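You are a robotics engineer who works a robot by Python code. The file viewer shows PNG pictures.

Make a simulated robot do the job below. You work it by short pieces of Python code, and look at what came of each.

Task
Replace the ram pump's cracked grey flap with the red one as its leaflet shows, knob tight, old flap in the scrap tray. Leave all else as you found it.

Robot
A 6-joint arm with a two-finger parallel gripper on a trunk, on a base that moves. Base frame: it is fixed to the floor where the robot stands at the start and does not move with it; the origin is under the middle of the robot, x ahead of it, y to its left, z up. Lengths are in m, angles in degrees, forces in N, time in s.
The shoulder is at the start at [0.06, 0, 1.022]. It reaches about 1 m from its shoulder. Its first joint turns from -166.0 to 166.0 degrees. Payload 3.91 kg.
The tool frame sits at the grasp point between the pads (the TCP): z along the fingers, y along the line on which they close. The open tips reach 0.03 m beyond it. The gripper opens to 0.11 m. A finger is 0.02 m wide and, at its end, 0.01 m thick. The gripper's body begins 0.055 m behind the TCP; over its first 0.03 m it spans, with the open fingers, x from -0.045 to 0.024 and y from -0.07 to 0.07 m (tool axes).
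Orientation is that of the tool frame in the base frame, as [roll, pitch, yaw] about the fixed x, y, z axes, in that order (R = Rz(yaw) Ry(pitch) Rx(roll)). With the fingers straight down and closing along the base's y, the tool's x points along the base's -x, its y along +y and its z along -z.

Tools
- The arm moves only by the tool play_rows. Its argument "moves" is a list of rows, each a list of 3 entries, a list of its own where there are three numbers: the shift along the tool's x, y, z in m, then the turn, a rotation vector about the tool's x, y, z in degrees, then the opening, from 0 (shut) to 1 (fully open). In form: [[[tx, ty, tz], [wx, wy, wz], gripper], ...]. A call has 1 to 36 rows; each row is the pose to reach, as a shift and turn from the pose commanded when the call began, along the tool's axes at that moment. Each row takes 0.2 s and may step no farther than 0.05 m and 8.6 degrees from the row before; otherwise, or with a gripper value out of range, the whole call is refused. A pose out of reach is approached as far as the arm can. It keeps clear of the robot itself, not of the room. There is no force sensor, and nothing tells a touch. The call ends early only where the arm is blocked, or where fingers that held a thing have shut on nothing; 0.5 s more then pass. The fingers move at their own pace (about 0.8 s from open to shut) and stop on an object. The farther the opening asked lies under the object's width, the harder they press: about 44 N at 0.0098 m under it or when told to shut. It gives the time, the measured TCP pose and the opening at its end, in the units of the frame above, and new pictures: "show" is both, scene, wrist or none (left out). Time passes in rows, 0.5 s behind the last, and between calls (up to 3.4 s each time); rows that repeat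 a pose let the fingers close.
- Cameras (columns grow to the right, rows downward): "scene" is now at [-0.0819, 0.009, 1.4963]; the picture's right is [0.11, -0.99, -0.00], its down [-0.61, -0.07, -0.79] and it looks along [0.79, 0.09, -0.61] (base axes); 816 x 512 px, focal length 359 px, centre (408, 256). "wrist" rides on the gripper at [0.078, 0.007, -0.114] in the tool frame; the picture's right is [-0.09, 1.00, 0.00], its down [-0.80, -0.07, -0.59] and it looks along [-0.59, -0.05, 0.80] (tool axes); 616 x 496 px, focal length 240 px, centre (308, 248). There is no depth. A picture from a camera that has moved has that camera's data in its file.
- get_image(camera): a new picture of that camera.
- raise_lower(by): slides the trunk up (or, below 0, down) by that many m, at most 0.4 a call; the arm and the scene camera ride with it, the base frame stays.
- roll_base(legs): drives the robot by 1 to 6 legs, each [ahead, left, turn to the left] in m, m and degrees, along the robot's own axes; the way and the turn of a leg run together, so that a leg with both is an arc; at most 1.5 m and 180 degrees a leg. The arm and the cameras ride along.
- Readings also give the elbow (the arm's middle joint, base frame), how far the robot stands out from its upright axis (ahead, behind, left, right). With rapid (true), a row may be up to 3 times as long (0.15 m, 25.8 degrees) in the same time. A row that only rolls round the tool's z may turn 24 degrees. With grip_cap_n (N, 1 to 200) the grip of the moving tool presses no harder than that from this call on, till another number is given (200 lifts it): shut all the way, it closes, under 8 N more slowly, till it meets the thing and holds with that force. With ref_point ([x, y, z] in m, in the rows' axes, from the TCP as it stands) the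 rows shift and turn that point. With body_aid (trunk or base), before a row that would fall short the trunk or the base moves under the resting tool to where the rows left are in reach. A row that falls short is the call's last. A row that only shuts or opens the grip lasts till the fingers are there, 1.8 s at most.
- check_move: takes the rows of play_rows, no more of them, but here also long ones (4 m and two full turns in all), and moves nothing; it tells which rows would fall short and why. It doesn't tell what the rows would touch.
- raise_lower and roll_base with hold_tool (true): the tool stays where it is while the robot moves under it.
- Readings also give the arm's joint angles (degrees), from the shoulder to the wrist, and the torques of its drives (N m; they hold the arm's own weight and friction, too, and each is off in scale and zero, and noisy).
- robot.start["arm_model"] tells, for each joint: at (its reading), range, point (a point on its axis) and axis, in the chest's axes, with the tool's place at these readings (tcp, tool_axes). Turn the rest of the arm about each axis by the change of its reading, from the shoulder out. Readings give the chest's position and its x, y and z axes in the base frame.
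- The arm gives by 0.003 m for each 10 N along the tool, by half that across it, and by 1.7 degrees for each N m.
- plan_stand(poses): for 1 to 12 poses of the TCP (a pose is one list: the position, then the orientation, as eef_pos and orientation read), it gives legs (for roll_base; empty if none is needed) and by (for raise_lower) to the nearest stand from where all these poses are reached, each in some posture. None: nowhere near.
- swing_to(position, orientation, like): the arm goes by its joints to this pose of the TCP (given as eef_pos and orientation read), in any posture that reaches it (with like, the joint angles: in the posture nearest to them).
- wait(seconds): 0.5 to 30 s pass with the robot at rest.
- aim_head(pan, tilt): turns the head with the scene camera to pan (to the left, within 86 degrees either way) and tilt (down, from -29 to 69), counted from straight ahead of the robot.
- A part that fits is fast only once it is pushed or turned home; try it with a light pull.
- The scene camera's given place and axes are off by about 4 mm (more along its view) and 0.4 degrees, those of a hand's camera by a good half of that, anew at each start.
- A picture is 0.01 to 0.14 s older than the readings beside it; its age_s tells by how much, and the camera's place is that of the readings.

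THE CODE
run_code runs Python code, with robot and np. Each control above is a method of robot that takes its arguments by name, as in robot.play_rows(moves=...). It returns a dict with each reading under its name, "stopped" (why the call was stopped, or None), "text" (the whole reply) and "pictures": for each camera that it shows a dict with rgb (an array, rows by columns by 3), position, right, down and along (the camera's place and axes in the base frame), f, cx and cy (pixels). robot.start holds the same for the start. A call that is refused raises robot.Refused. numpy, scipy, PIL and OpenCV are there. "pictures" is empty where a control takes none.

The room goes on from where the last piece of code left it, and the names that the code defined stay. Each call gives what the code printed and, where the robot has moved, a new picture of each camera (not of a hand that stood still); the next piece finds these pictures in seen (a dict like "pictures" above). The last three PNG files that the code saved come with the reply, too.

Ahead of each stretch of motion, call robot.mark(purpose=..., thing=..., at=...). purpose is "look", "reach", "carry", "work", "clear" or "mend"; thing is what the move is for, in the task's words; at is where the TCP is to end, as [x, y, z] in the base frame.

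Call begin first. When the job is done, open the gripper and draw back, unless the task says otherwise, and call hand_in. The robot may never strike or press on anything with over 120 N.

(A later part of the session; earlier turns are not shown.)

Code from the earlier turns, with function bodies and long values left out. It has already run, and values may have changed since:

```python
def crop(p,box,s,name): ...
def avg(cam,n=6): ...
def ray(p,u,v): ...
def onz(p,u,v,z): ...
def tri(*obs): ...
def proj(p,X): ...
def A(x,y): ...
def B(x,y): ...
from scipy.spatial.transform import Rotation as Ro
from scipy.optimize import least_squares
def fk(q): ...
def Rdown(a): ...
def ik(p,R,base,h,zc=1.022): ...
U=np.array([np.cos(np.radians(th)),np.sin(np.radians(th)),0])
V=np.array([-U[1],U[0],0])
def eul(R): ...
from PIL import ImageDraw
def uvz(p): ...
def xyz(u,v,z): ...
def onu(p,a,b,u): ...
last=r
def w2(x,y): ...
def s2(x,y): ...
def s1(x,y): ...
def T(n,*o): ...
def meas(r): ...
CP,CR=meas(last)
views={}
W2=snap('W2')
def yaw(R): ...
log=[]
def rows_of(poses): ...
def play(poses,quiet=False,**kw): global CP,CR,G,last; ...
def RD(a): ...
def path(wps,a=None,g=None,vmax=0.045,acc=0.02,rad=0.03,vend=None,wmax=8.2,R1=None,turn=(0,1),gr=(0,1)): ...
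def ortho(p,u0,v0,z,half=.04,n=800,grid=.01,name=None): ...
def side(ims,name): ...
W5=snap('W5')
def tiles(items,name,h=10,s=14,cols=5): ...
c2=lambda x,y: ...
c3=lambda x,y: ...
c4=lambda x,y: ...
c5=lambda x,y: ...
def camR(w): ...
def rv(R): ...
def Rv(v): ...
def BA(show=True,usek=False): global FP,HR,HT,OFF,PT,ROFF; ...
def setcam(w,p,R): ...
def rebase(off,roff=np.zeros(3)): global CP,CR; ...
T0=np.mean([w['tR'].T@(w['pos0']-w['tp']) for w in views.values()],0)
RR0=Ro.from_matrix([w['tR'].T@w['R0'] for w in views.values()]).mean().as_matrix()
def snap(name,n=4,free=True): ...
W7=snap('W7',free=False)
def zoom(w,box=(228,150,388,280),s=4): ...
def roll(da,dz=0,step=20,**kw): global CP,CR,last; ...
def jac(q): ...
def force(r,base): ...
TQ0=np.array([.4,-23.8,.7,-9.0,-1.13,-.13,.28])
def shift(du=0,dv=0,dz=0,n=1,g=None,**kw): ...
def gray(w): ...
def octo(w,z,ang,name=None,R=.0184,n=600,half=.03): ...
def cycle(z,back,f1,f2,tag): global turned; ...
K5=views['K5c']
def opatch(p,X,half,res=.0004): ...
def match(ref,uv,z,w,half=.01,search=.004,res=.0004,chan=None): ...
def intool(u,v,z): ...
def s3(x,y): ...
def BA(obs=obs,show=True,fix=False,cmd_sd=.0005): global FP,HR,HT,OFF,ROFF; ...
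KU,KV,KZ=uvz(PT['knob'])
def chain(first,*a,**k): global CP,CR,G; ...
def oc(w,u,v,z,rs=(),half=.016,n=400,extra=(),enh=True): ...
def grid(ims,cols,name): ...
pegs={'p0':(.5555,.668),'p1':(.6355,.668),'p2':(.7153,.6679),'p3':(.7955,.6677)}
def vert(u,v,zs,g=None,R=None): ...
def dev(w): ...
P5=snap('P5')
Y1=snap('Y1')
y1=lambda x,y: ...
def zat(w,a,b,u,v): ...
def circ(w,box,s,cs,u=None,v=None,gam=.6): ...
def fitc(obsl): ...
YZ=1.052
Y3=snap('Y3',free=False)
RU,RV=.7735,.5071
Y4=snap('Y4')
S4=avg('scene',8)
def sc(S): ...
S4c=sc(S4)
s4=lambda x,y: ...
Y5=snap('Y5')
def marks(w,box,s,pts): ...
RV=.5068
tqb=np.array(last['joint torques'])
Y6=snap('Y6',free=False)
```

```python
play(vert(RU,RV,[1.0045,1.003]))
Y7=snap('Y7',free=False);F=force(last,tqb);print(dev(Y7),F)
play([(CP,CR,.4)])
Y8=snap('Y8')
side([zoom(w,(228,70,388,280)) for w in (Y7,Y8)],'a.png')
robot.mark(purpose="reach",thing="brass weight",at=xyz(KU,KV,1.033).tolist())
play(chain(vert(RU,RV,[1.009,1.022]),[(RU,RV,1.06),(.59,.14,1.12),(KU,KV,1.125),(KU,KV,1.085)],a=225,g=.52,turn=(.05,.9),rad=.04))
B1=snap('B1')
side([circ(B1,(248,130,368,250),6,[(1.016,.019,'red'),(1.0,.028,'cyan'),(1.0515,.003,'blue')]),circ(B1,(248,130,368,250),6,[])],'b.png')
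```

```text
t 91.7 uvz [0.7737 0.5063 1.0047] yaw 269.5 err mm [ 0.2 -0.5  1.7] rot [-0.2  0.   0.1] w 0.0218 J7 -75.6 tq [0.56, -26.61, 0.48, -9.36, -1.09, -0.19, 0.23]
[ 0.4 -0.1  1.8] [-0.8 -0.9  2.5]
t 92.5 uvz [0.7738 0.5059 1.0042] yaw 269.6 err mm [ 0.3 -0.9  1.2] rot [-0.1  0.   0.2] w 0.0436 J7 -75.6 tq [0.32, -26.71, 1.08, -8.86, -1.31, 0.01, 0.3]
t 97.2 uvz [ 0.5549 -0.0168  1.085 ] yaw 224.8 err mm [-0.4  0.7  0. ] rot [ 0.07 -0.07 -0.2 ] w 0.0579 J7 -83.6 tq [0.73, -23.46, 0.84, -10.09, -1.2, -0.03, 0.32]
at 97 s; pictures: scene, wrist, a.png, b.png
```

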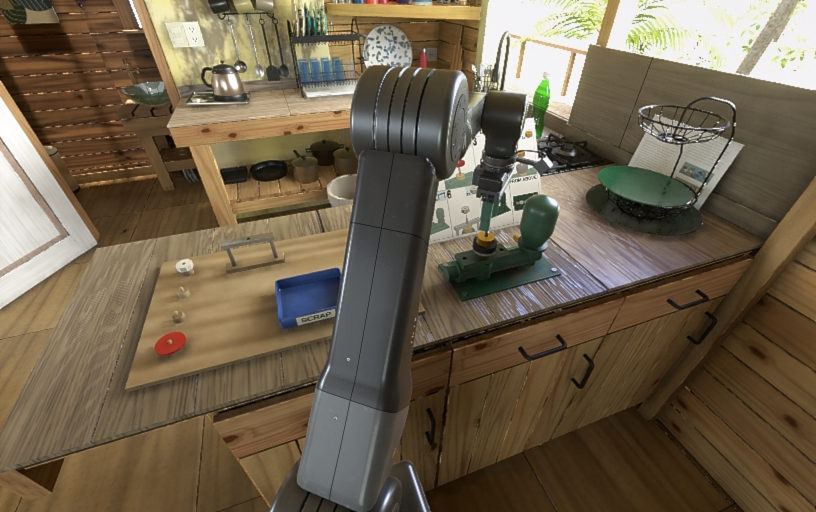

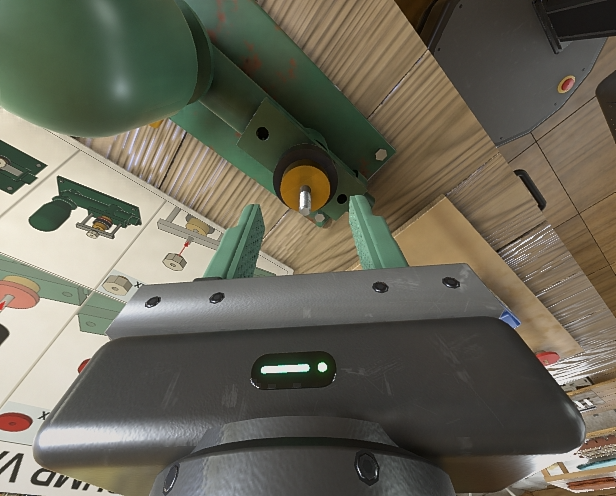

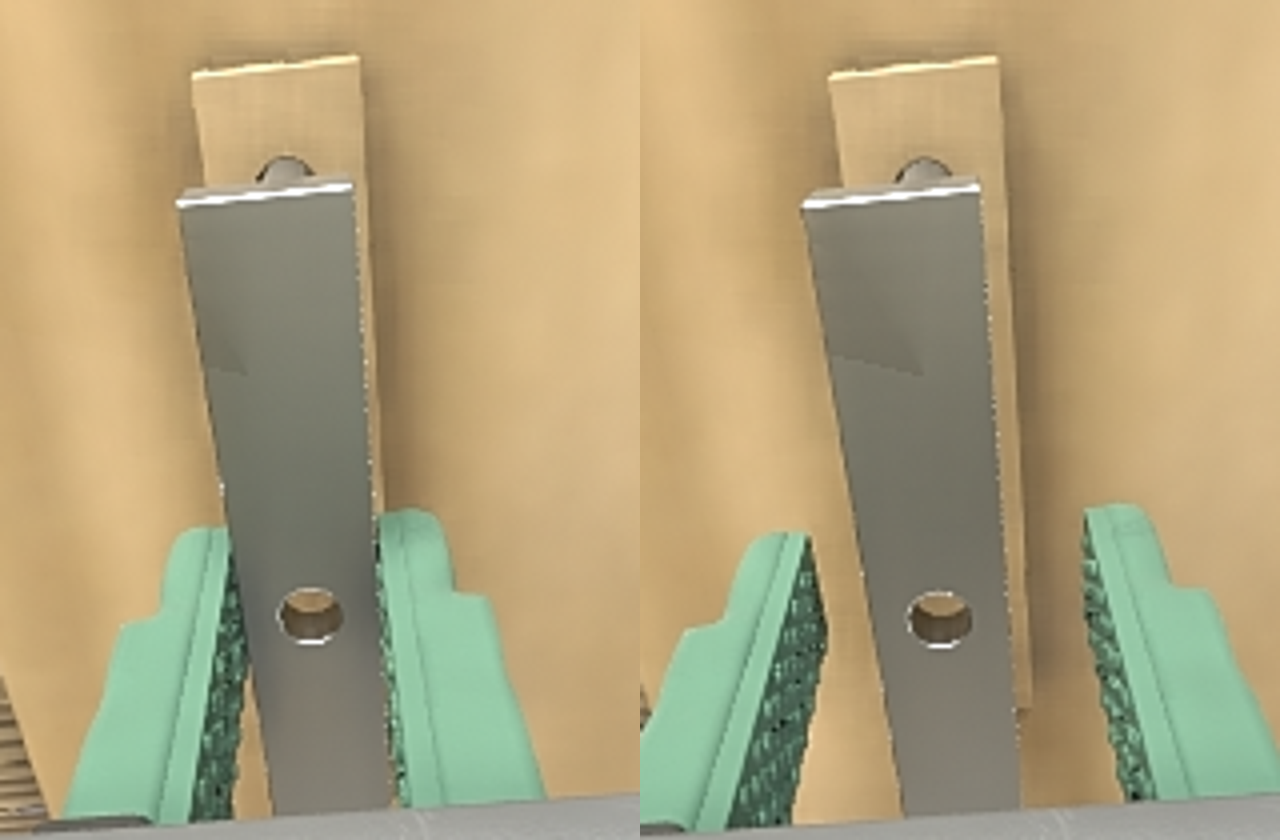

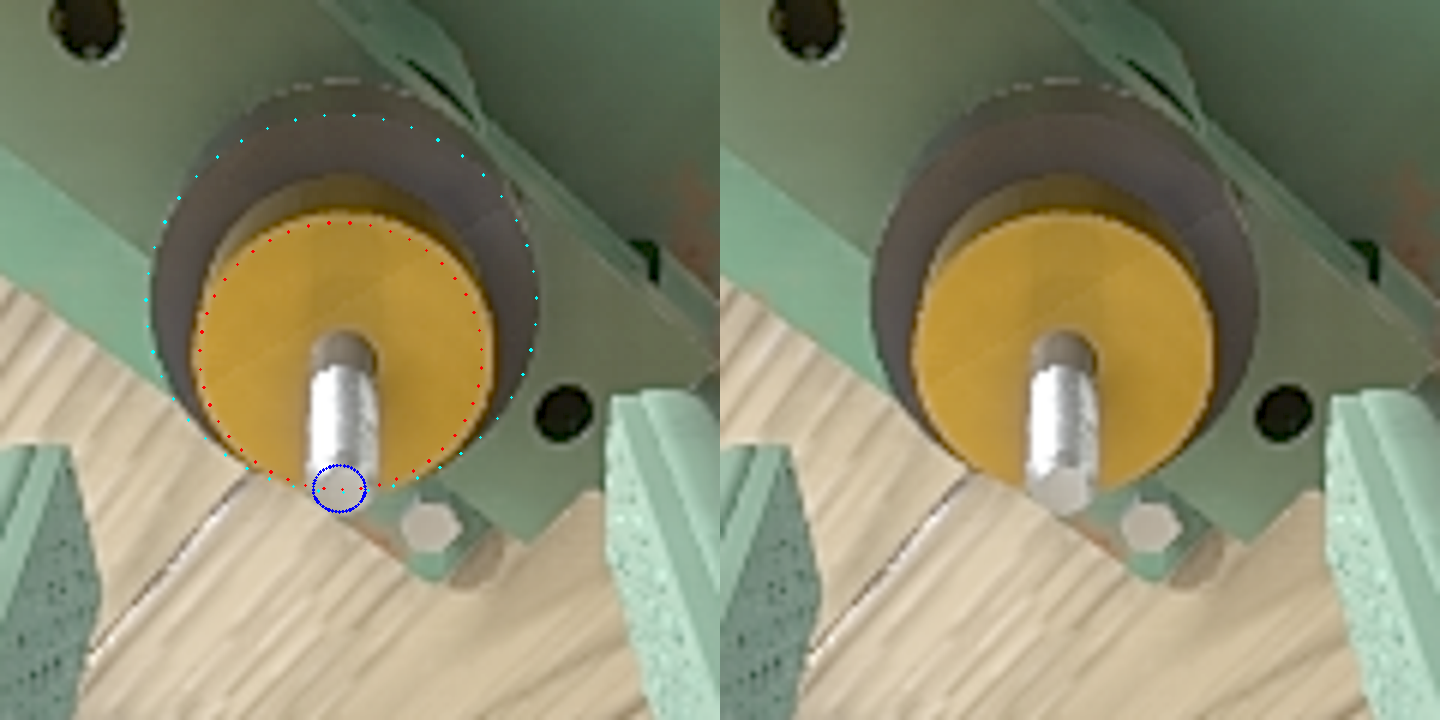

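```python
BZ=1.0325
play(path([(KU,KV,BZ)],vmax=.018,acc=.008))
B2=snap('B2')
play([(CP,CR,0.)]);print(force(last,TQ0))
B3=snap('B3',free=False);print(dev(B3))
assert .037<last['gripper_width']<.042
robot.mark(purpose="carry",thing="brass weight",at=xyz(*pegs['p2'],.951).tolist())
play(chain(vert(KU,KV,BZ+np.array([.003,.01,.02,.032,.045,.058])),[(KU,KV,1.125),(.585,.14,1.12),(*pegs['p2'],1.05),(*pegs['p2'],1.0)],rad=.04))
B4=snap('B4');tqb=np.array(last['joint torques'])
side([zoom(w,s=3) for w in (B2,B3,B4)],'a.png')
tiles([(B4,305.5,223.5,'')],'b.png',h=14)
```

```text
t 98.4 uvz [ 0.5567 -0.0171  1.0317] yaw 224.8 err mm [ 1.5  0.4 -0.8] rot [ 0.14 -0.   -0.2 ] w 0.0579 J7 -83.6 tq [0.6, -24.88, 0.7, -9.11, -1.2, -0.12, 0.34]
t 99.4 uvz [ 0.5564 -0.017   1.0321] yaw 224.7 err mm [ 1.2  0.4 -0.4] rot [ 0.35  0.21 -0.3 ] w 0.0389 J7 -83.7 tq [0.97, -24.64, 0.63, -9.14, -1.25, -0.2, 0.29]
[ 0.2  0.5 -0.8]
[0.9 0.3 0.1]
t 105.8 uvz [0.7147 0.6684 1.0013] yaw 224.7 err mm [-0.6  0.5  1.3] rot [ 0.07 -0.07 -0.3 ] w 0.0389 J7 -15.7 tq [0.36, -26.46, 0.58, -9.98, -1.18, 0.02, 0.32]
at 106 s; pictures: scene, wrist, a.png, b.png
```

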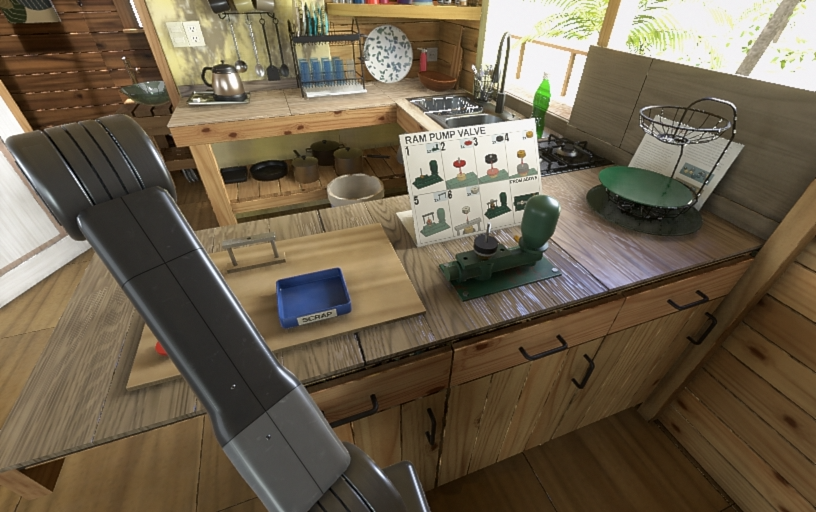

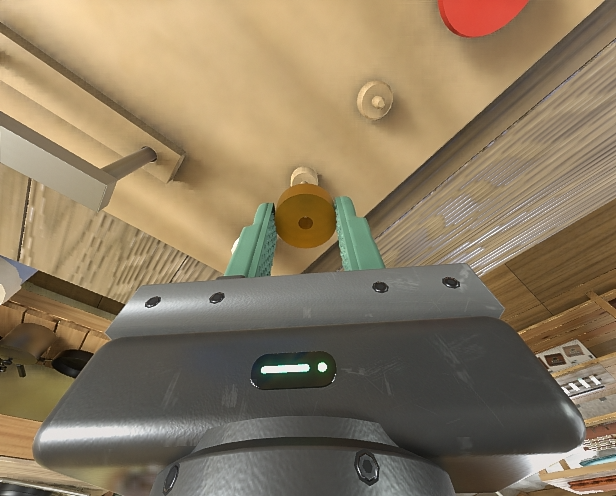

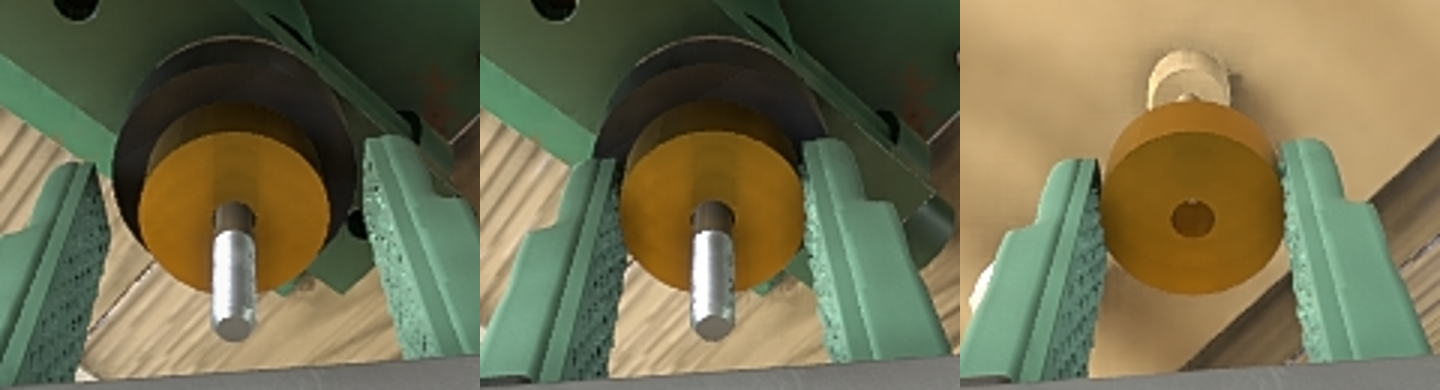

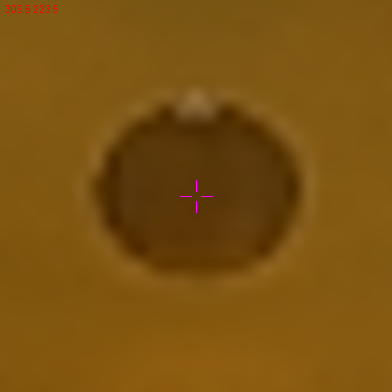

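```python
print(intool(305.65,222.8,.017))
grid([oc(B4,*pegs[n],.9187,[.010,.0033],extra=[(.9295,.0015)],enh=False) for n in('p1','p2')],2,'a.png')
play(vert(*pegs['p2'],[.993,.981,.970,.963,.958,.954,.9503]))
B5=snap('B5',free=False);F=force(last,tqb);print(dev(B5),F)
```

```text
[0.0005 0.     0.017 ]
t 107.5 uvz [0.716  0.6679 0.9506] yaw 224.8 err mm [ 0.7 -0.   0.3] rot [ 0.07 -0.07 -0.2 ] w 0.0389 J7 -15.9 tq [-0.32, -26.69, 0.54, -7.97, -0.92, 0.05, 0.22]
[0.8 0.2 0.8] [ 1.1 -0.3  1.5]
at 108 s; pictures: scene, wrist, a.png
```

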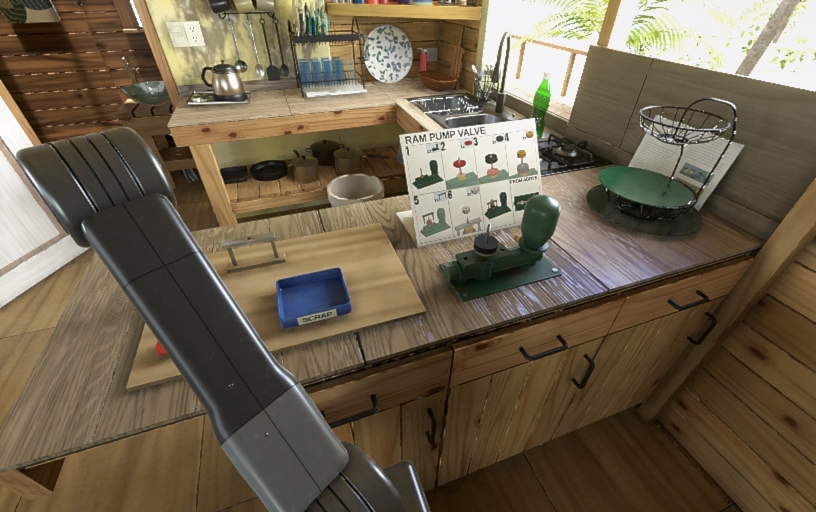

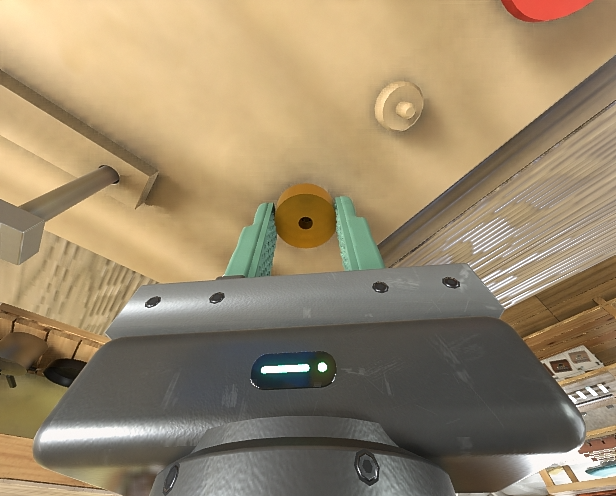

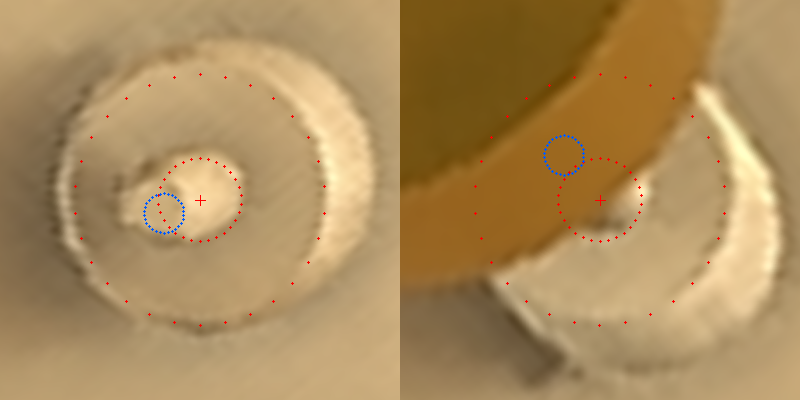

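```python
sil=[(W7,470,166),(W7,550,192),(W7,600,186),(W5,440,140),(W5,497,162),(W5,560,147),(B1,10,112),(B1,85,137),(B1,140,125),(Y1,283,32),(K5,450,73)]
def f(x): 
    out=[]
    for w,a,b in sil:
        o,d=ray(w,a,b);e=x[:3]-o;out.append(np.linalg.norm(e-d*(e@d))-x[3])
    return out
s=least_squares(f,np.r_[xyz(.555,-.157,1.06),.04]);print('dome',uvz(s.x[:3]),s.x[3],np.abs(s.fun).max())
play([(CP,CR,.52)])
B6=snap('B6')
pegs['p1']=(.6358,.6683)
DZ_=1.0178
robot.mark(purpose="reach",thing="black weight",at=xyz(KU,KV,DZ_).tolist())
play(chain(vert(*pegs['p2'],[.957,.971]),[(*pegs['p2'],1.05),(.585,.14,1.12),(KU,KV,1.125),(KU,KV,1.07)],g=.68,rad=.04))
D1=snap('D1')
side([zoom(w) for w in (B5,B6)],'a.png')
side([circ(D1,(248,130,368,250),6,[(1.0,.028,'cyan'),(.985,.028,'red'),(1.0515,.003,'blue')]),circ(D1,(248,130,368,250),6,[])],'b.png')
crop(avg('scene'),(440,120,590,290),6,'c.png')
```

```text
dome [ 0.5547 -0.1573  1.0525] 0.042226848735914986 0.0034716939077136105
t 108.3 uvz [0.7161 0.668  0.9499] yaw 224.8 err mm [ 0.8  0.1 -0.4] rot [ 0.   0.  -0.2] w 0.057 J7 -15.8 tq [0.66, -27.43, 0.82, -8.66, -1.18, -0.02, 0.2]
t 114.1 uvz [ 0.5553 -0.0174  1.0695] yaw 225.0 err mm [ 0.1  0.1 -0.5] rot [-0.28  0.    0.  ] w 0.0727 J7 -83.8 tq [0.49, -23.72, 0.49, -9.06, -1.13, -0.13, 0.25]
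at 114 s; pictures: scene, wrist, a.png, b.png, c.png
```

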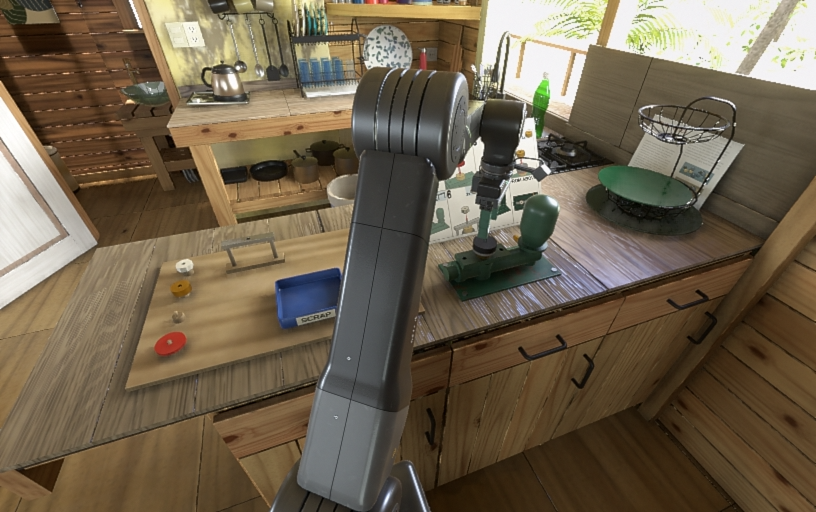

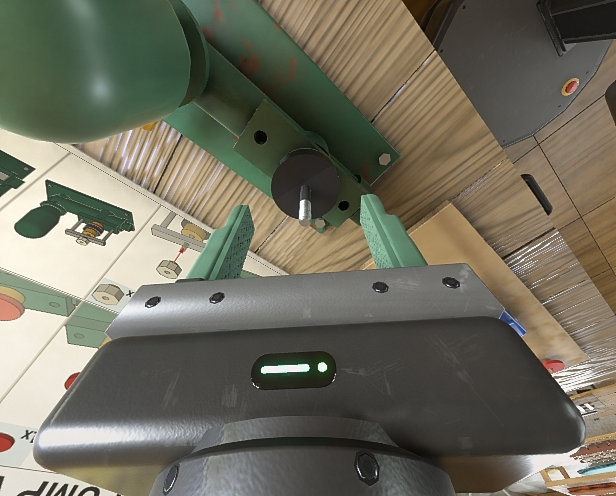

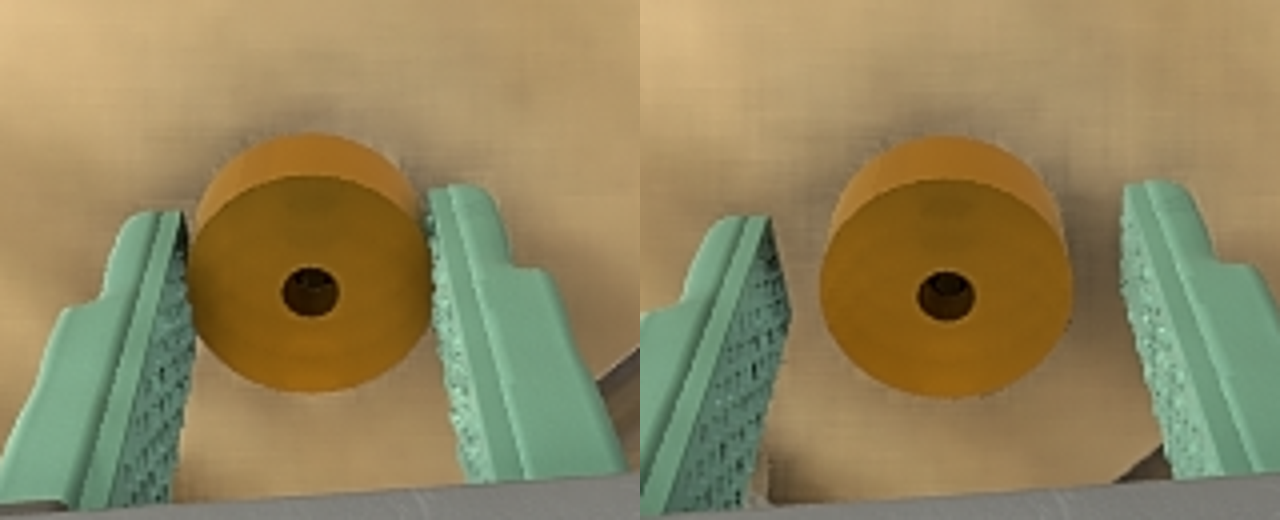

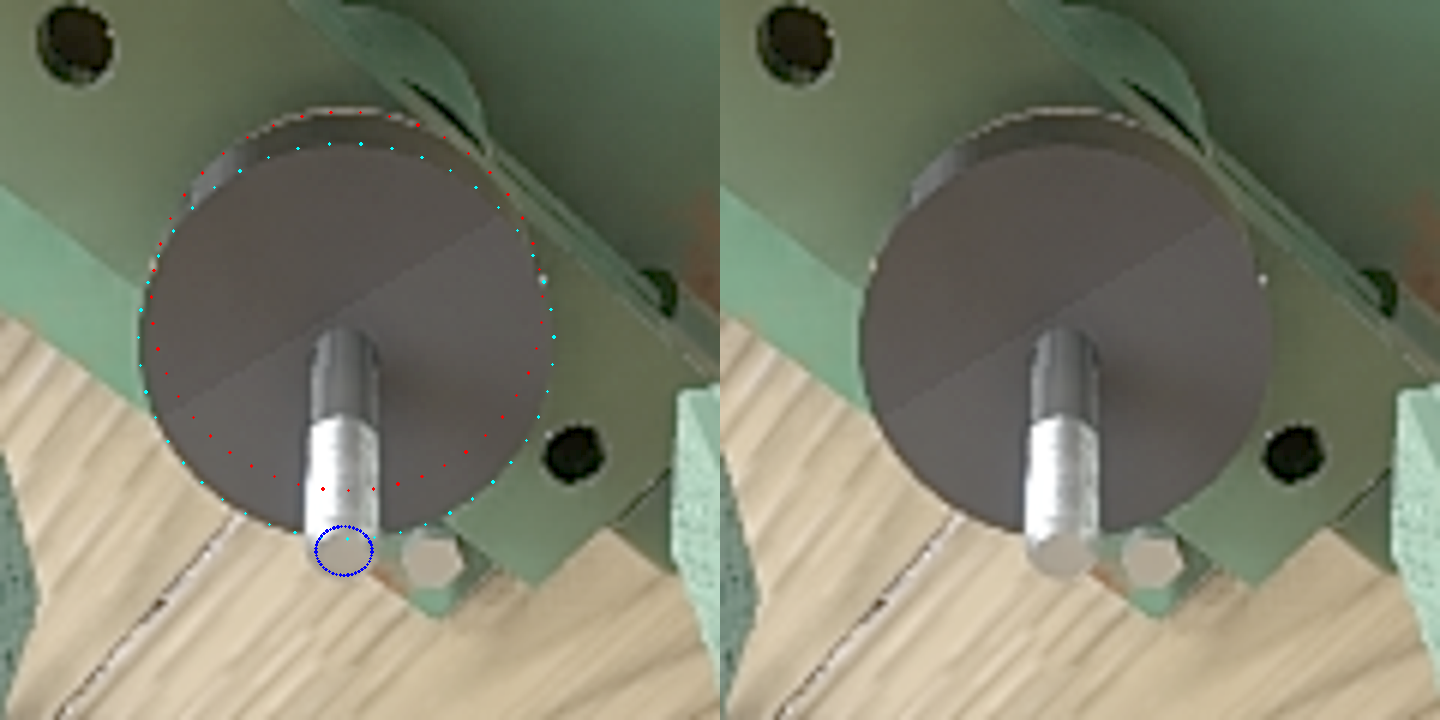

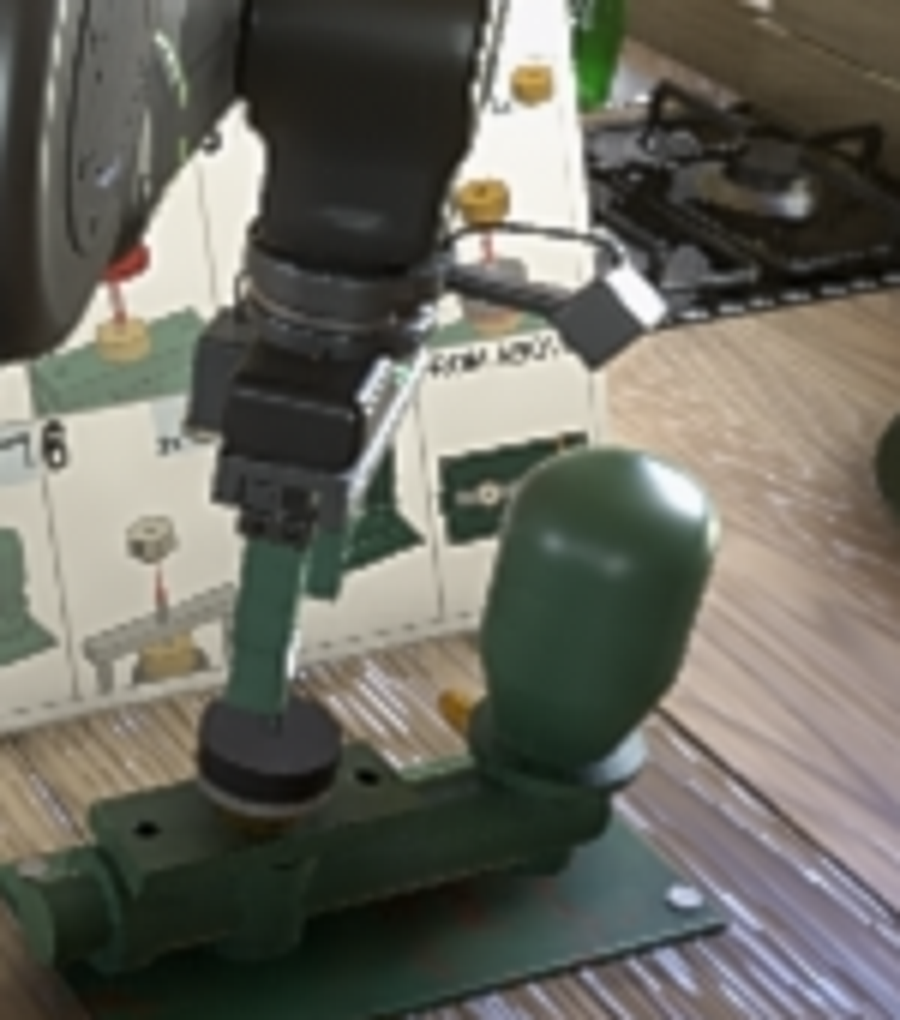

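```python
play(path([(KU,KV,DZ_)],vmax=.018,acc=.008))
D2=snap('D2')
play([(CP,CR,0.)]);print(force(last,TQ0))
D3=snap('D3',free=False);print(dev(D3))
assert .053<last['gripper_width']<.058
robot.mark(purpose="carry",thing="black weight",at=xyz(*pegs['p1'],.951).tolist())
play(chain(vert(KU,KV,DZ_+np.array([.003,.01,.02,.033,.047,.061,.075])),[(KU,KV,1.125),(.575,.14,1.12),(*pegs['p1'],1.05),(*pegs['p1'],1.0)],rad=.04))
D4=snap('D4');tqb=np.array(last['joint torques'])
side([circ(w,(228,150,388,280),3,[]) for w in (D2,D3,D4)],'a.png')
tiles([(D4,305.5,222.5,'')],'b.png',h=14)
crop(avg('scene'),(440,190,570,300),7,'c.png')
```

```text
t 115.5 uvz [ 0.555  -0.0169  1.0182] yaw 225.0 err mm [-0.2  0.6  0.4] rot [-0.21 -0.07  0.  ] w 0.0727 J7 -83.7 tq [0.43, -24.23, 0.52, -9.07, -1.2, 0.08, 0.24]
t 116.9 uvz [ 0.5546 -0.0172  1.0183] yaw 225.0 err mm [-0.6  0.3  0.5] rot [-0.21  0.07  0.  ] w 0.0547 J7 -83.8 tq [-0.18, -24.36, 0.81, -8.57, -0.72, -0.18, 0.31]
[-0.9 -1.3  0.1]
[-0.6  0.6  0.6]
t 123.2 uvz [0.637  0.666  0.9994] yaw 225.0 err mm [ 1.2 -2.3 -0.6] rot [-0.35 -0.07  0.  ] w 0.0547 J7 -12.0 tq [0.42, -24.79, 0.53, -9.52, -1.29, -0.1, 0.31]
at 123 s; pictures: scene, wrist, a.png, b.png, c.png
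```

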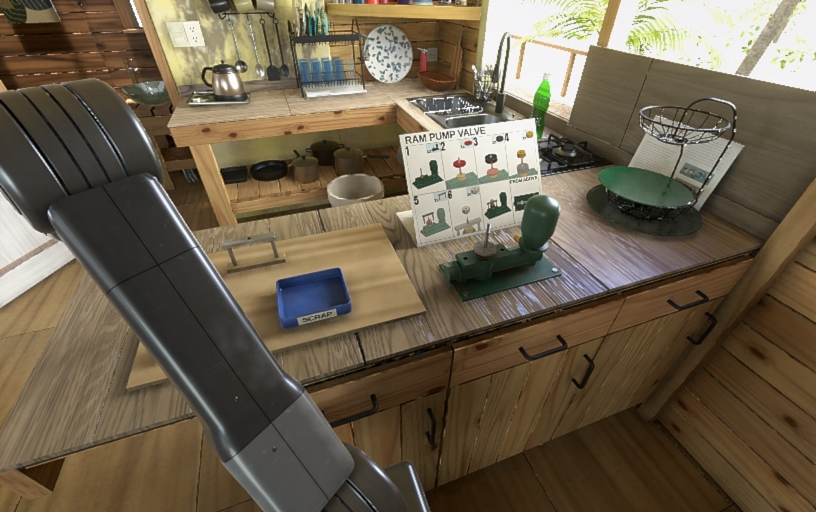

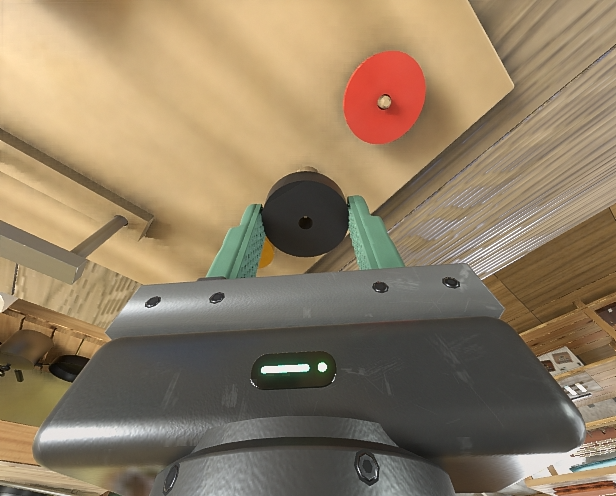

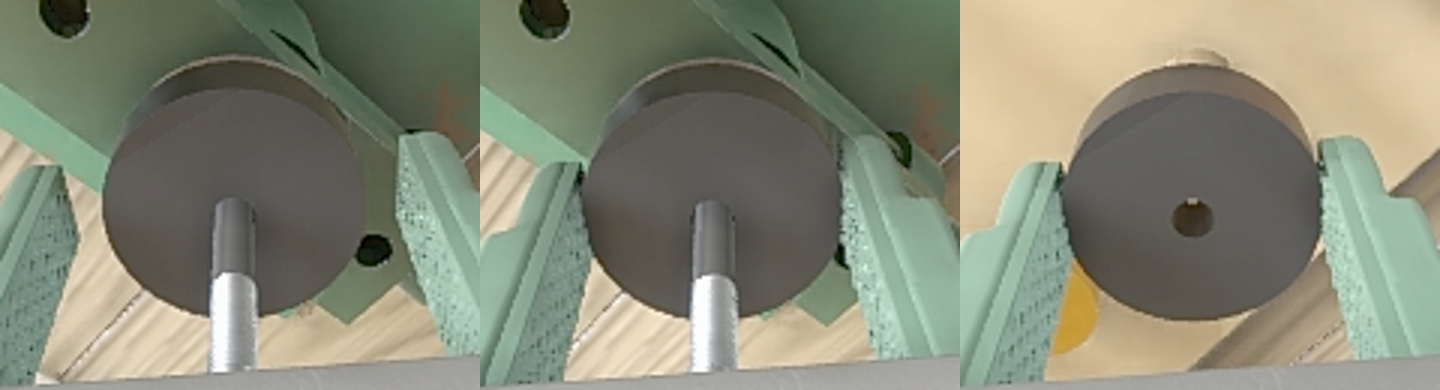

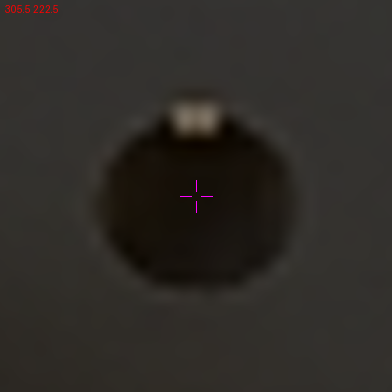

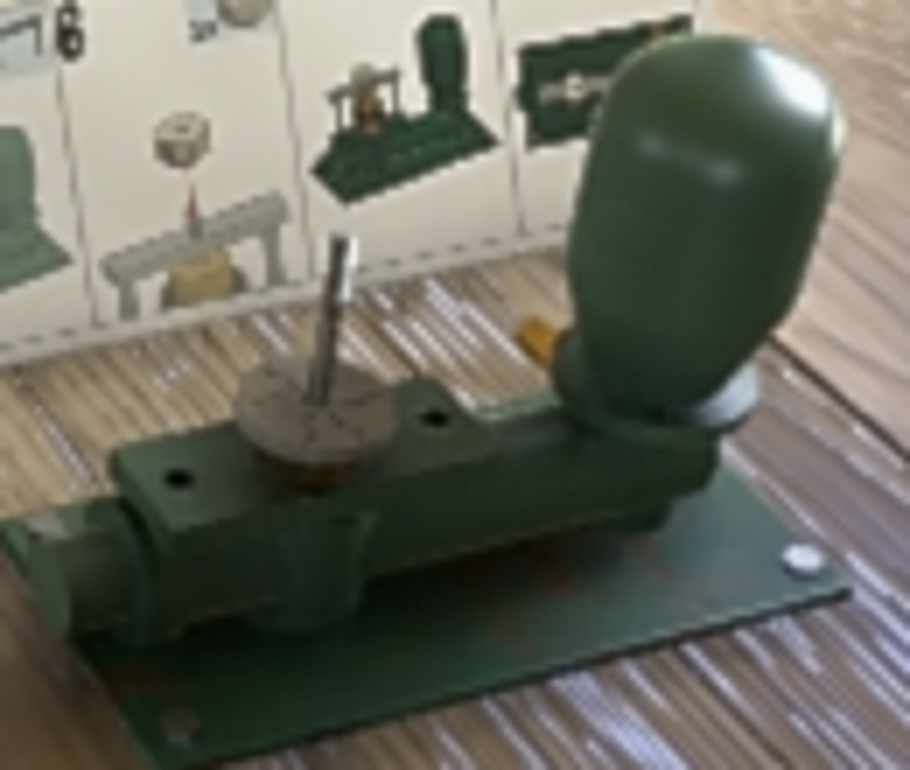

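```python
print(dev(D4),last['text'])
for n in ('P1','P2','P3','P4','P5','Y1','Y2','Y4','Y5','Y6','Y8','B1','B2','B4','B6','D1','D2','D4'):
    w=views[n];R=Ro.from_matrix([w['tR'],w['R0']@RR0.T]).mean().as_matrix();print(n,dev(w),uvz(np.degrees(rv(R@w['cR'].T))).round(2))
def usemeas(w):
    R=Ro.from_matrix([w['tR'],w['R0']@RR0.T]).mean().as_matrix();setcam(w,(w['tp']+w['pos0']-R@T0)/2,R)
usemeas(D4)
grid([oc(D4,*pegs['p1'],.9037,[.011],enh=False),oc(D4,*pegs['p0'],.9237,[.028,.0047],half=.035,extra=[(.9295,.0015)],enh=False),oc(B6,*pegs['p1'],.9187,[.010,.0033],extra=[(.9037,.011)],enh=False)],3,'a.png')
```

```text
[ 0.4 -2.  -0.5] t: 123.2
eef_pos: [0.2451, 0.8884, 0.9994]
orientation: [-179.7, -0.2, -106.7]
gripper_width: 0.0547
joint angles: [-32.9, 41.4, 0.0, 69.0, -0.2, 69.5, -12.0]
joint torques: [0.42, -24.79, 0.53, -9.52, -1.29, -0.1, 0.31]
elbow: [0.0305, 0.6387, 1.3798]
joints allow a turn about the tool's z of: [180.0, -160.0]
trunk travel left (down, up): [-0.437, 0.103]
robot x, y, heading: [-0.1403, 0.3922, 28.2]
stands out: [0.63, 0.28, 0.363, 0.28]
chest position: [-0.1397, 0.3961, 1.0218]
chest axes: [[0.8805, 0.4741, -0.0014], [-0.4741, 0.8805, -0.001], [0.0008, 0.0016, 1.0]]
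head pan, tilt: [-19.9, 38.0]
P1 [ 1.5  0.1 -0.5] [-0.06 -0.13  0.02]
P2 [-0.  -0.6 -0.3] [-0.06 -0.16  0.01]
P3 [ 0.2  0.2 -0.2] [-0.12 -0.07  0.04]
P4 [ 0.9  1.5 -0.6] [-0.16 -0.07  0.  ]
P5 [-0.6 -0.2  0.3] [ 0.31 -0.09  0.06]
Y1 [ 0.9 -0.1  0.2] [-0.04  0.06  0.08]
Y2 [-0.4 -0.4  0.7] [0.06 0.15 0.1 ]
Y4 [-0.6  0.6  0.3] [ 0.08 -0.07  0.1 ]
Y5 [-0.4 -0.1  1.2] [-0.23 -0.05  0.14]
Y6 [0.2 0.4 0.1] [-0.16  0.08  0.17]
Y8 [-0.1 -0.2  1.3] [-0.06  0.    0.18]
B1 [-0.9  0.8 -0.4] [ 0.19 -0.11 -0.18]
B2 [ 0.2  0.5 -0.5] [ 0.15 -0.07 -0.2 ]
B4 [-0.7  0.5  1. ] [ 0.19 -0.06 -0.21]
B6 [ 0.5  0.4 -0.5] [ 0.07 -0.04 -0.2 ]
D1 [ 0.2  0.7 -0.3] [-0.14 -0.08  0.02]
D2 [-0.2  1.   0.5] [-0.1  -0.09  0.06]
D4 [ 0.4 -2.  -0.5] [-0.28 -0.08 -0.  ]
at 123 s; pictures: a.png
```

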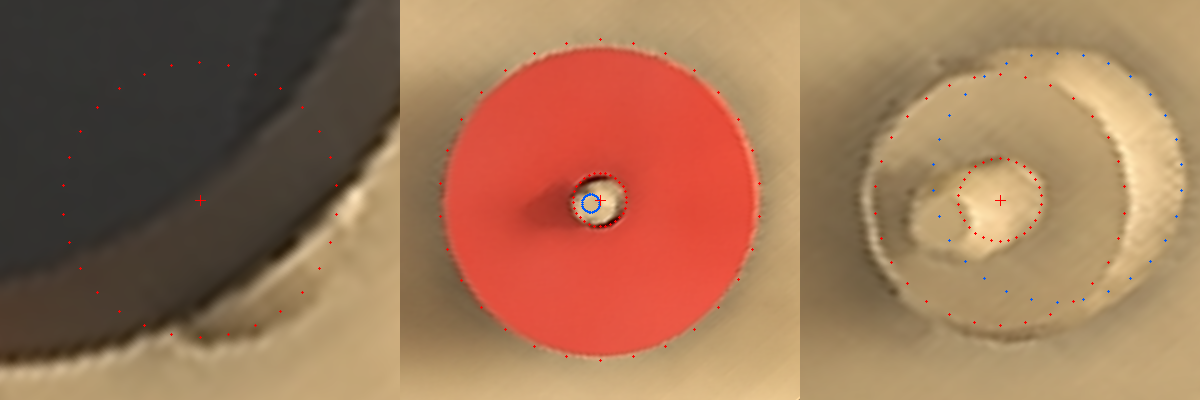

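```python
w=avg('wrist',1);print('cam moved',uvz(w['position']-D4['pos0'])*1e3)
for c,R,r in log[-22:]: print(r['t'],(uvz(np.array(r['chest position'])-[-.139,.3943,1.022])*1e3).round(1),r['chest axes'][2],(uvz(np.array(r['eef_pos'])-c)*1e3).round(1))
pegs['p1']=(.6356,.6683);pegs['p0']=(.5553,.668)
play(vert(*pegs['p1'],[.993,.981,.971,.965]))
D5=snap('D5');print(dev(D5))
```

```text
cam moved [0. 0. 0.]
71.0 [0.3 2.3 0.4] [0.0012, 0.0018, 1.0] [ 0.1 -1.  -0.8]
72.8 [ 1.1  1.4 -0.1] [0.0012, 0.0018, 1.0] [ 0.3 -0.1  0. ]
73.7 [ 1.1  1.4 -0.1] [0.0012, 0.0019, 1.0] [0.8 1.5 0.1]
76.1 [0.7 1.  0.4] [0.0013, 0.0012, 1.0] [ 0.2 -1.4  0.9]
80.6 [ 0.6 -1.4  0. ] [0.0015, -0.0007, 1.0] [ 0.4 -0.   0. ]
82.0 [ 0.6 -1.4  0. ] [0.0016, -0.0008, 1.0] [ 0.2 -1.6  0.6]
82.9 [ 0.7 -1.5  0. ] [0.0016, -0.0008, 1.0] [-1.2  0.2  1.3]
85.2 [ 0.8 -1.5 -0.1] [0.0018, -0.0008, 1.0] [-0.1  0.8  0.1]
89.5 [ 1.2 -0.1  1.1] [0.0015, 0.0014, 1.0] [-0.2 -0.6  0.8]
91.1 [ 1.3 -0.   1.1] [0.0016, 0.0014, 1.0] [ 0.8 -0.2 -0.5]
91.7 [ 1.2 -0.2  1.2] [0.0014, 0.0013, 1.0] [ 0.2 -0.5  1.7]
92.5 [ 1.1 -0.1  1.1] [0.0014, 0.0013, 1.0] [ 0.3 -0.9  1.2]
97.2 [ 0.7 -1.   0.7] [0.0015, -0.0006, 1.0] [-0.4  0.7  0. ]
98.4 [ 0.8 -1.2  0.6] [0.0017, -0.0008, 1.0] [ 1.5  0.4 -0.8]
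99.4 [ 0.7 -1.   0.6] [0.0016, -0.0007, 1.0] [ 1.2  0.4 -0.4]
105.8 [-0.6  0.8 -0.7] [0.0009, 0.0017, 1.0] [-0.6  0.5  1.3]
107.5 [-0.6  0.9 -0.6] [0.001, 0.0018, 1.0] [ 0.7 -0.   0.3]
108.3 [-0.7  0.8 -0.7] [0.0009, 0.0017, 1.0] [ 0.8  0.1 -0.4]
114.1 [-1.4 -1.2  1.5] [0.0016, -0.0007, 1.0] [ 0.1  0.1 -0.5]
115.5 [-1.3 -1.2  1.5] [0.0017, -0.0007, 1.0] [-0.2  0.6  0.4]
116.9 [-1.5 -1.3  1.5] [0.0016, -0.0009, 1.0] [-0.6  0.3  0.5]
123.2 [ 0.2  1.9 -0.2] [0.0008, 0.0016, 1.0] [ 1.2 -2.3 -0.6]
t 124.4 uvz [0.6361 0.6671 0.9646] yaw 225.0 err mm [ 0.5 -1.2 -0.4] rot [-0.35 -0.07  0.  ] w 0.0547 J7 -11.9 tq [0.93, -24.13, 0.62, -8.96, -1.26, -0.11, 0.26]
[-0.  -1.4  0.2]
at 124 s; pictures: scene, wrist
```

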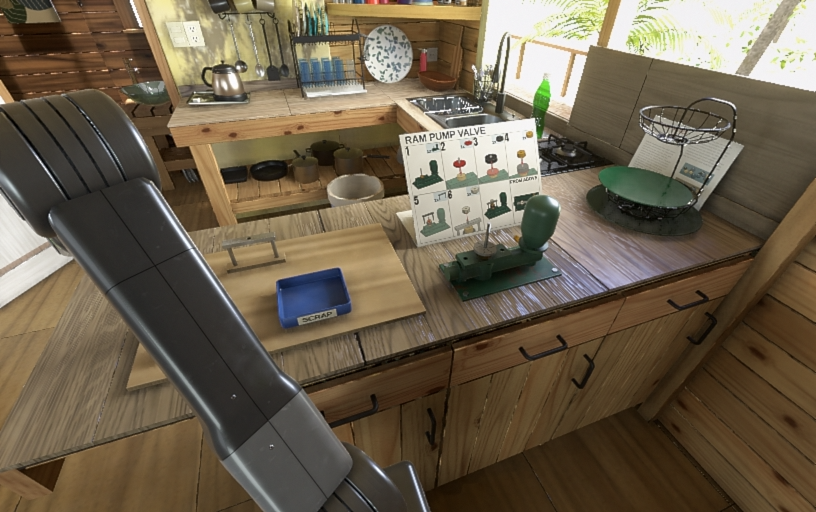

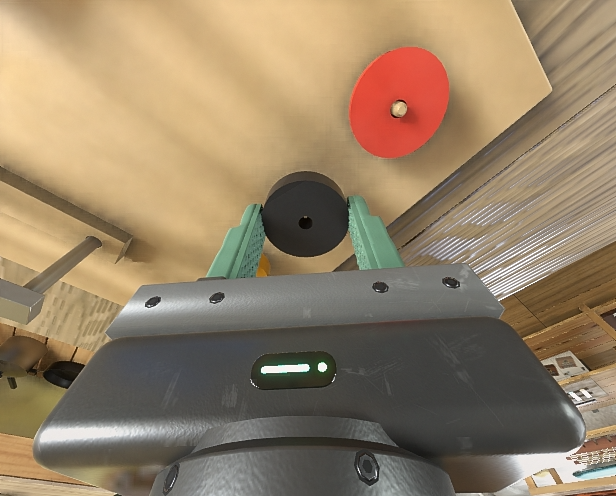

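```python
pu,pv=pegs['p1'][0]-.0002,pegs['p1'][1]+.0012
play(vert(pu,pv,[.9625,.9585,.954,.9505]))
D6=snap('D6',free=False);F=force(last,tqb);print(dev(D6),F)
assert dev(D6)[2]<2.5
play([(CP,CR,.66)])
D7=snap('D7')
FZ=1.0065
robot.mark(purpose="reach",thing="cracked grey flap",at=xyz(KU,KV,FZ).tolist())
play(chain(vert(pu,pv,[.957,.971]),[(pu,pv,1.05),(.575,.14,1.12),(KU,KV,1.125),(KU,KV,1.05)],rad=.04))
F1=snap('F1');print(dev(F1))
side([circ(w,(228,150,388,280),4,[]) for w in (D6,D7)],'a.png')
side([circ(F1,(248,130,368,250),6,[(.985,.028,'cyan'),(1.0515,.003,'blue')]),circ(F1,(248,130,368,250),6,[])],'b.png')
```

```text
t 125.4 uvz [0.6365 0.6696 0.9519] yaw 225.0 err mm [1.1 0.1 1.4] rot [-0.35 -0.07  0.  ] w 0.0547 J7 -11.9 tq [0.95, -22.62, 0.54, -7.44, -0.9, -0.21, 0.23]
[0.6 0.3 1.7] [-0.1 -0.   5.3]
t 126.2 uvz [0.6351 0.6697 0.9506] yaw 225.0 err mm [-0.3  0.2  0.1] rot [-0.35  0.07  0.  ] w 0.0728 J7 -11.8 tq [0.64, -23.65, 0.54, -7.09, -1.11, -0.04, 0.25]
t 132.0 uvz [ 0.5552 -0.0173  1.0503] yaw 225.0 err mm [-0.1  0.2  0.3] rot [-0.28  0.    0.  ] w 0.0728 J7 -83.8 tq [0.18, -23.67, 0.87, -9.24, -1.17, -0.01, 0.33]
[-1.1  0.1  0.9]
at 132 s; pictures: scene, wrist, a.png, b.png
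```

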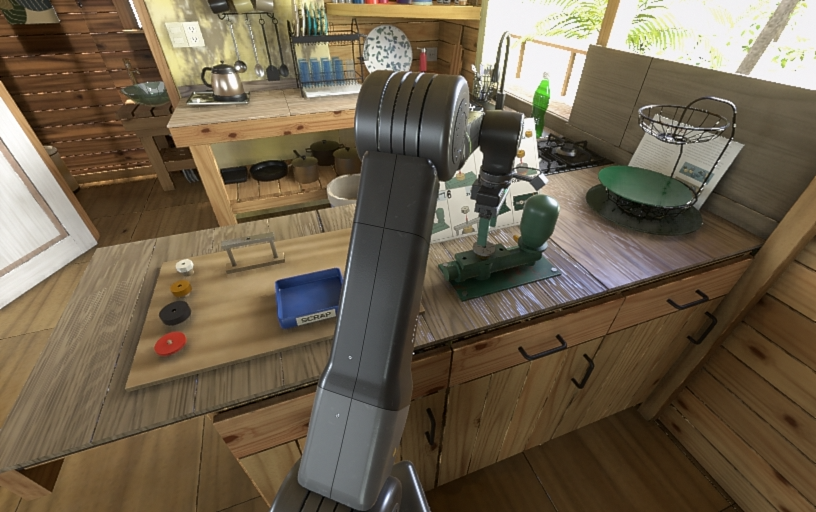

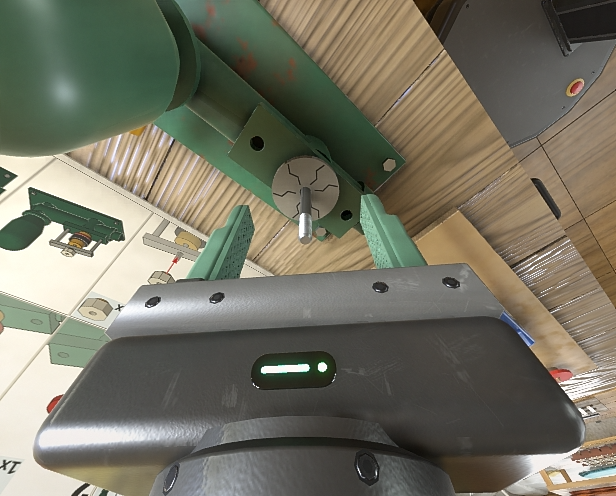

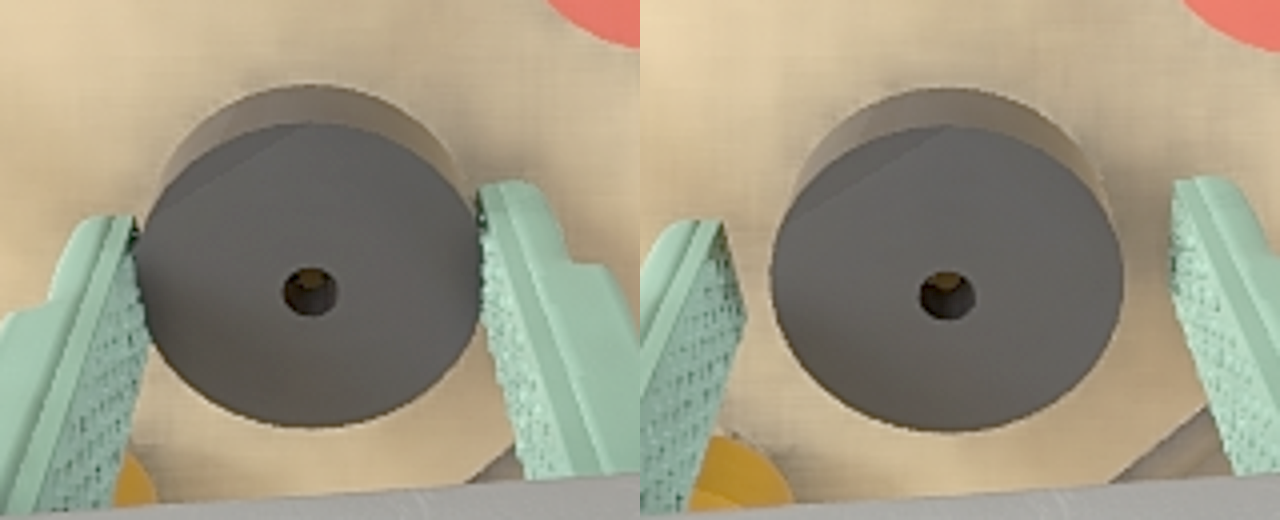

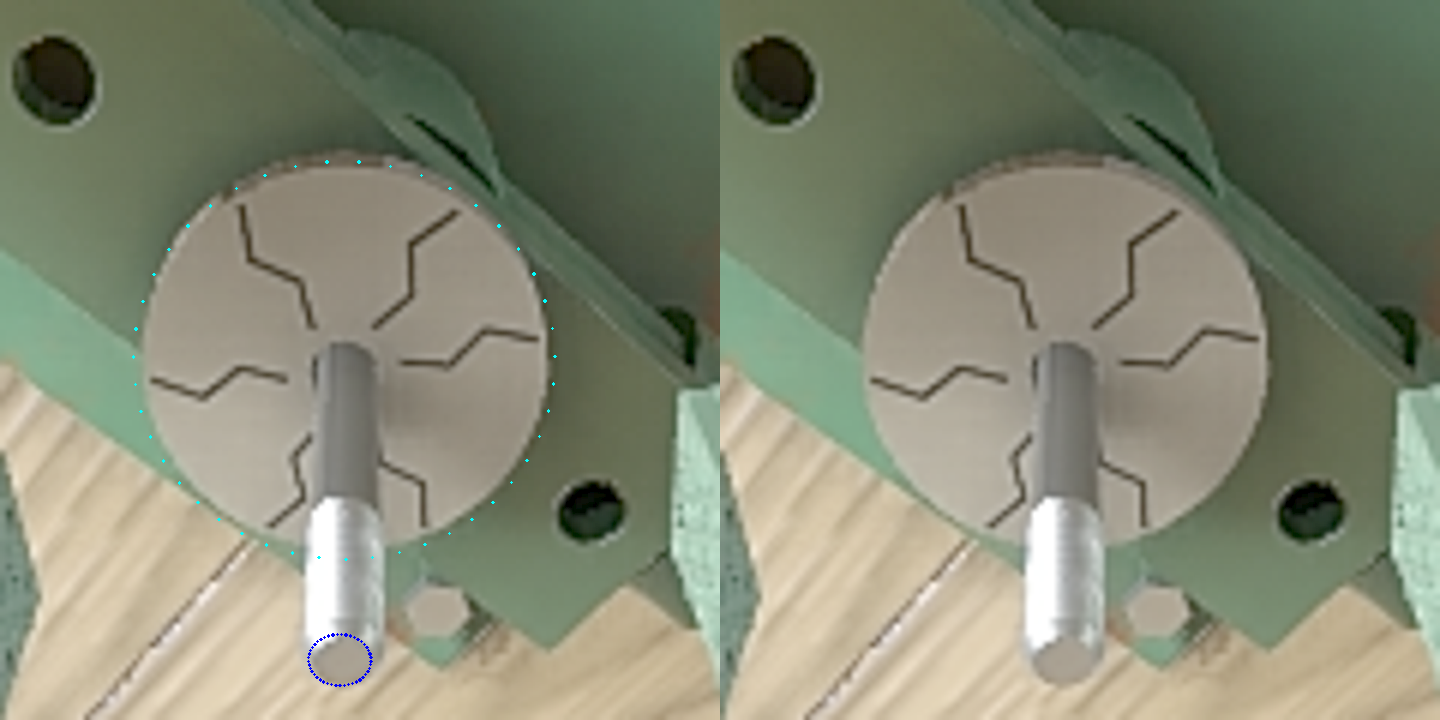

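```python
x=T('trayFL rim',(W2,471,223),(P5,422,82))
ortho(W2,.605,.392,uvz(x)[2],half=.1,n=700,grid=.02,name='c.png')
FZ=1.0077
play(path([(KU+.0004,KV,FZ)],vmax=.018,acc=.008))
F2=snap('F2')
play([(CP,CR,0.)],grip_cap_n=22);print(force(last,TQ0))
F3=snap('F3',free=False);print(dev(F3))
assert .050<last['gripper_width']<.057
TU,TV=.605,.392
robot.mark(purpose="carry",thing="old flap to the scrap tray",at=xyz(TU,TV,.939).tolist())
play(chain(vert(KU+.0003,KV,FZ+np.array([.003,.01,.02,.033,.047,.061,.076])),[(KU,KV,1.12),(.575,.14,1.115),(TU,TV,1.03),(TU,TV,.965)],rad=.04))
F4=snap('F4');tqb=np.array(last['joint torques'])
side([circ(w,(228,150,388,280),3,[]) for w in (F2,F3,F4)],'a.png')
```

```text
trayFL rim [0.6612 0.4652 0.9364] [0.0045, 0.0045]
t 133.5 uvz [ 0.5557 -0.018   1.0082] yaw 225.0 err mm [ 0.  -0.5  0.5] rot [-0.21  0.07  0.  ] w 0.0728 J7 -83.7 tq [0.16, -24.67, 0.69, -8.48, -1.12, -0.21, 0.34]
t 134.8 uvz [ 0.5553 -0.0177  1.0079] yaw 225.0 err mm [-0.3 -0.2  0.2] rot [ 0.07 -0.07 -0.  ] w 0.0521 J7 -83.8 tq [0.51, -24.08, 0.71, -8.72, -1.11, -0.02, 0.29]
[ 0.4 -0.4 -0.2]
[0.4 0.4 0.9]
t 140.2 uvz [0.6066 0.3929 0.9654] yaw 225.0 err mm [1.6 0.9 0.4] rot [-0.   -0.14 -0.  ] w 0.0523 J7 -39.8 tq [1.33, -18.92, 0.38, -6.72, -1.04, 0.0, 0.18]
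at 140 s; pictures: scene, wrist, c.png, a.png
```

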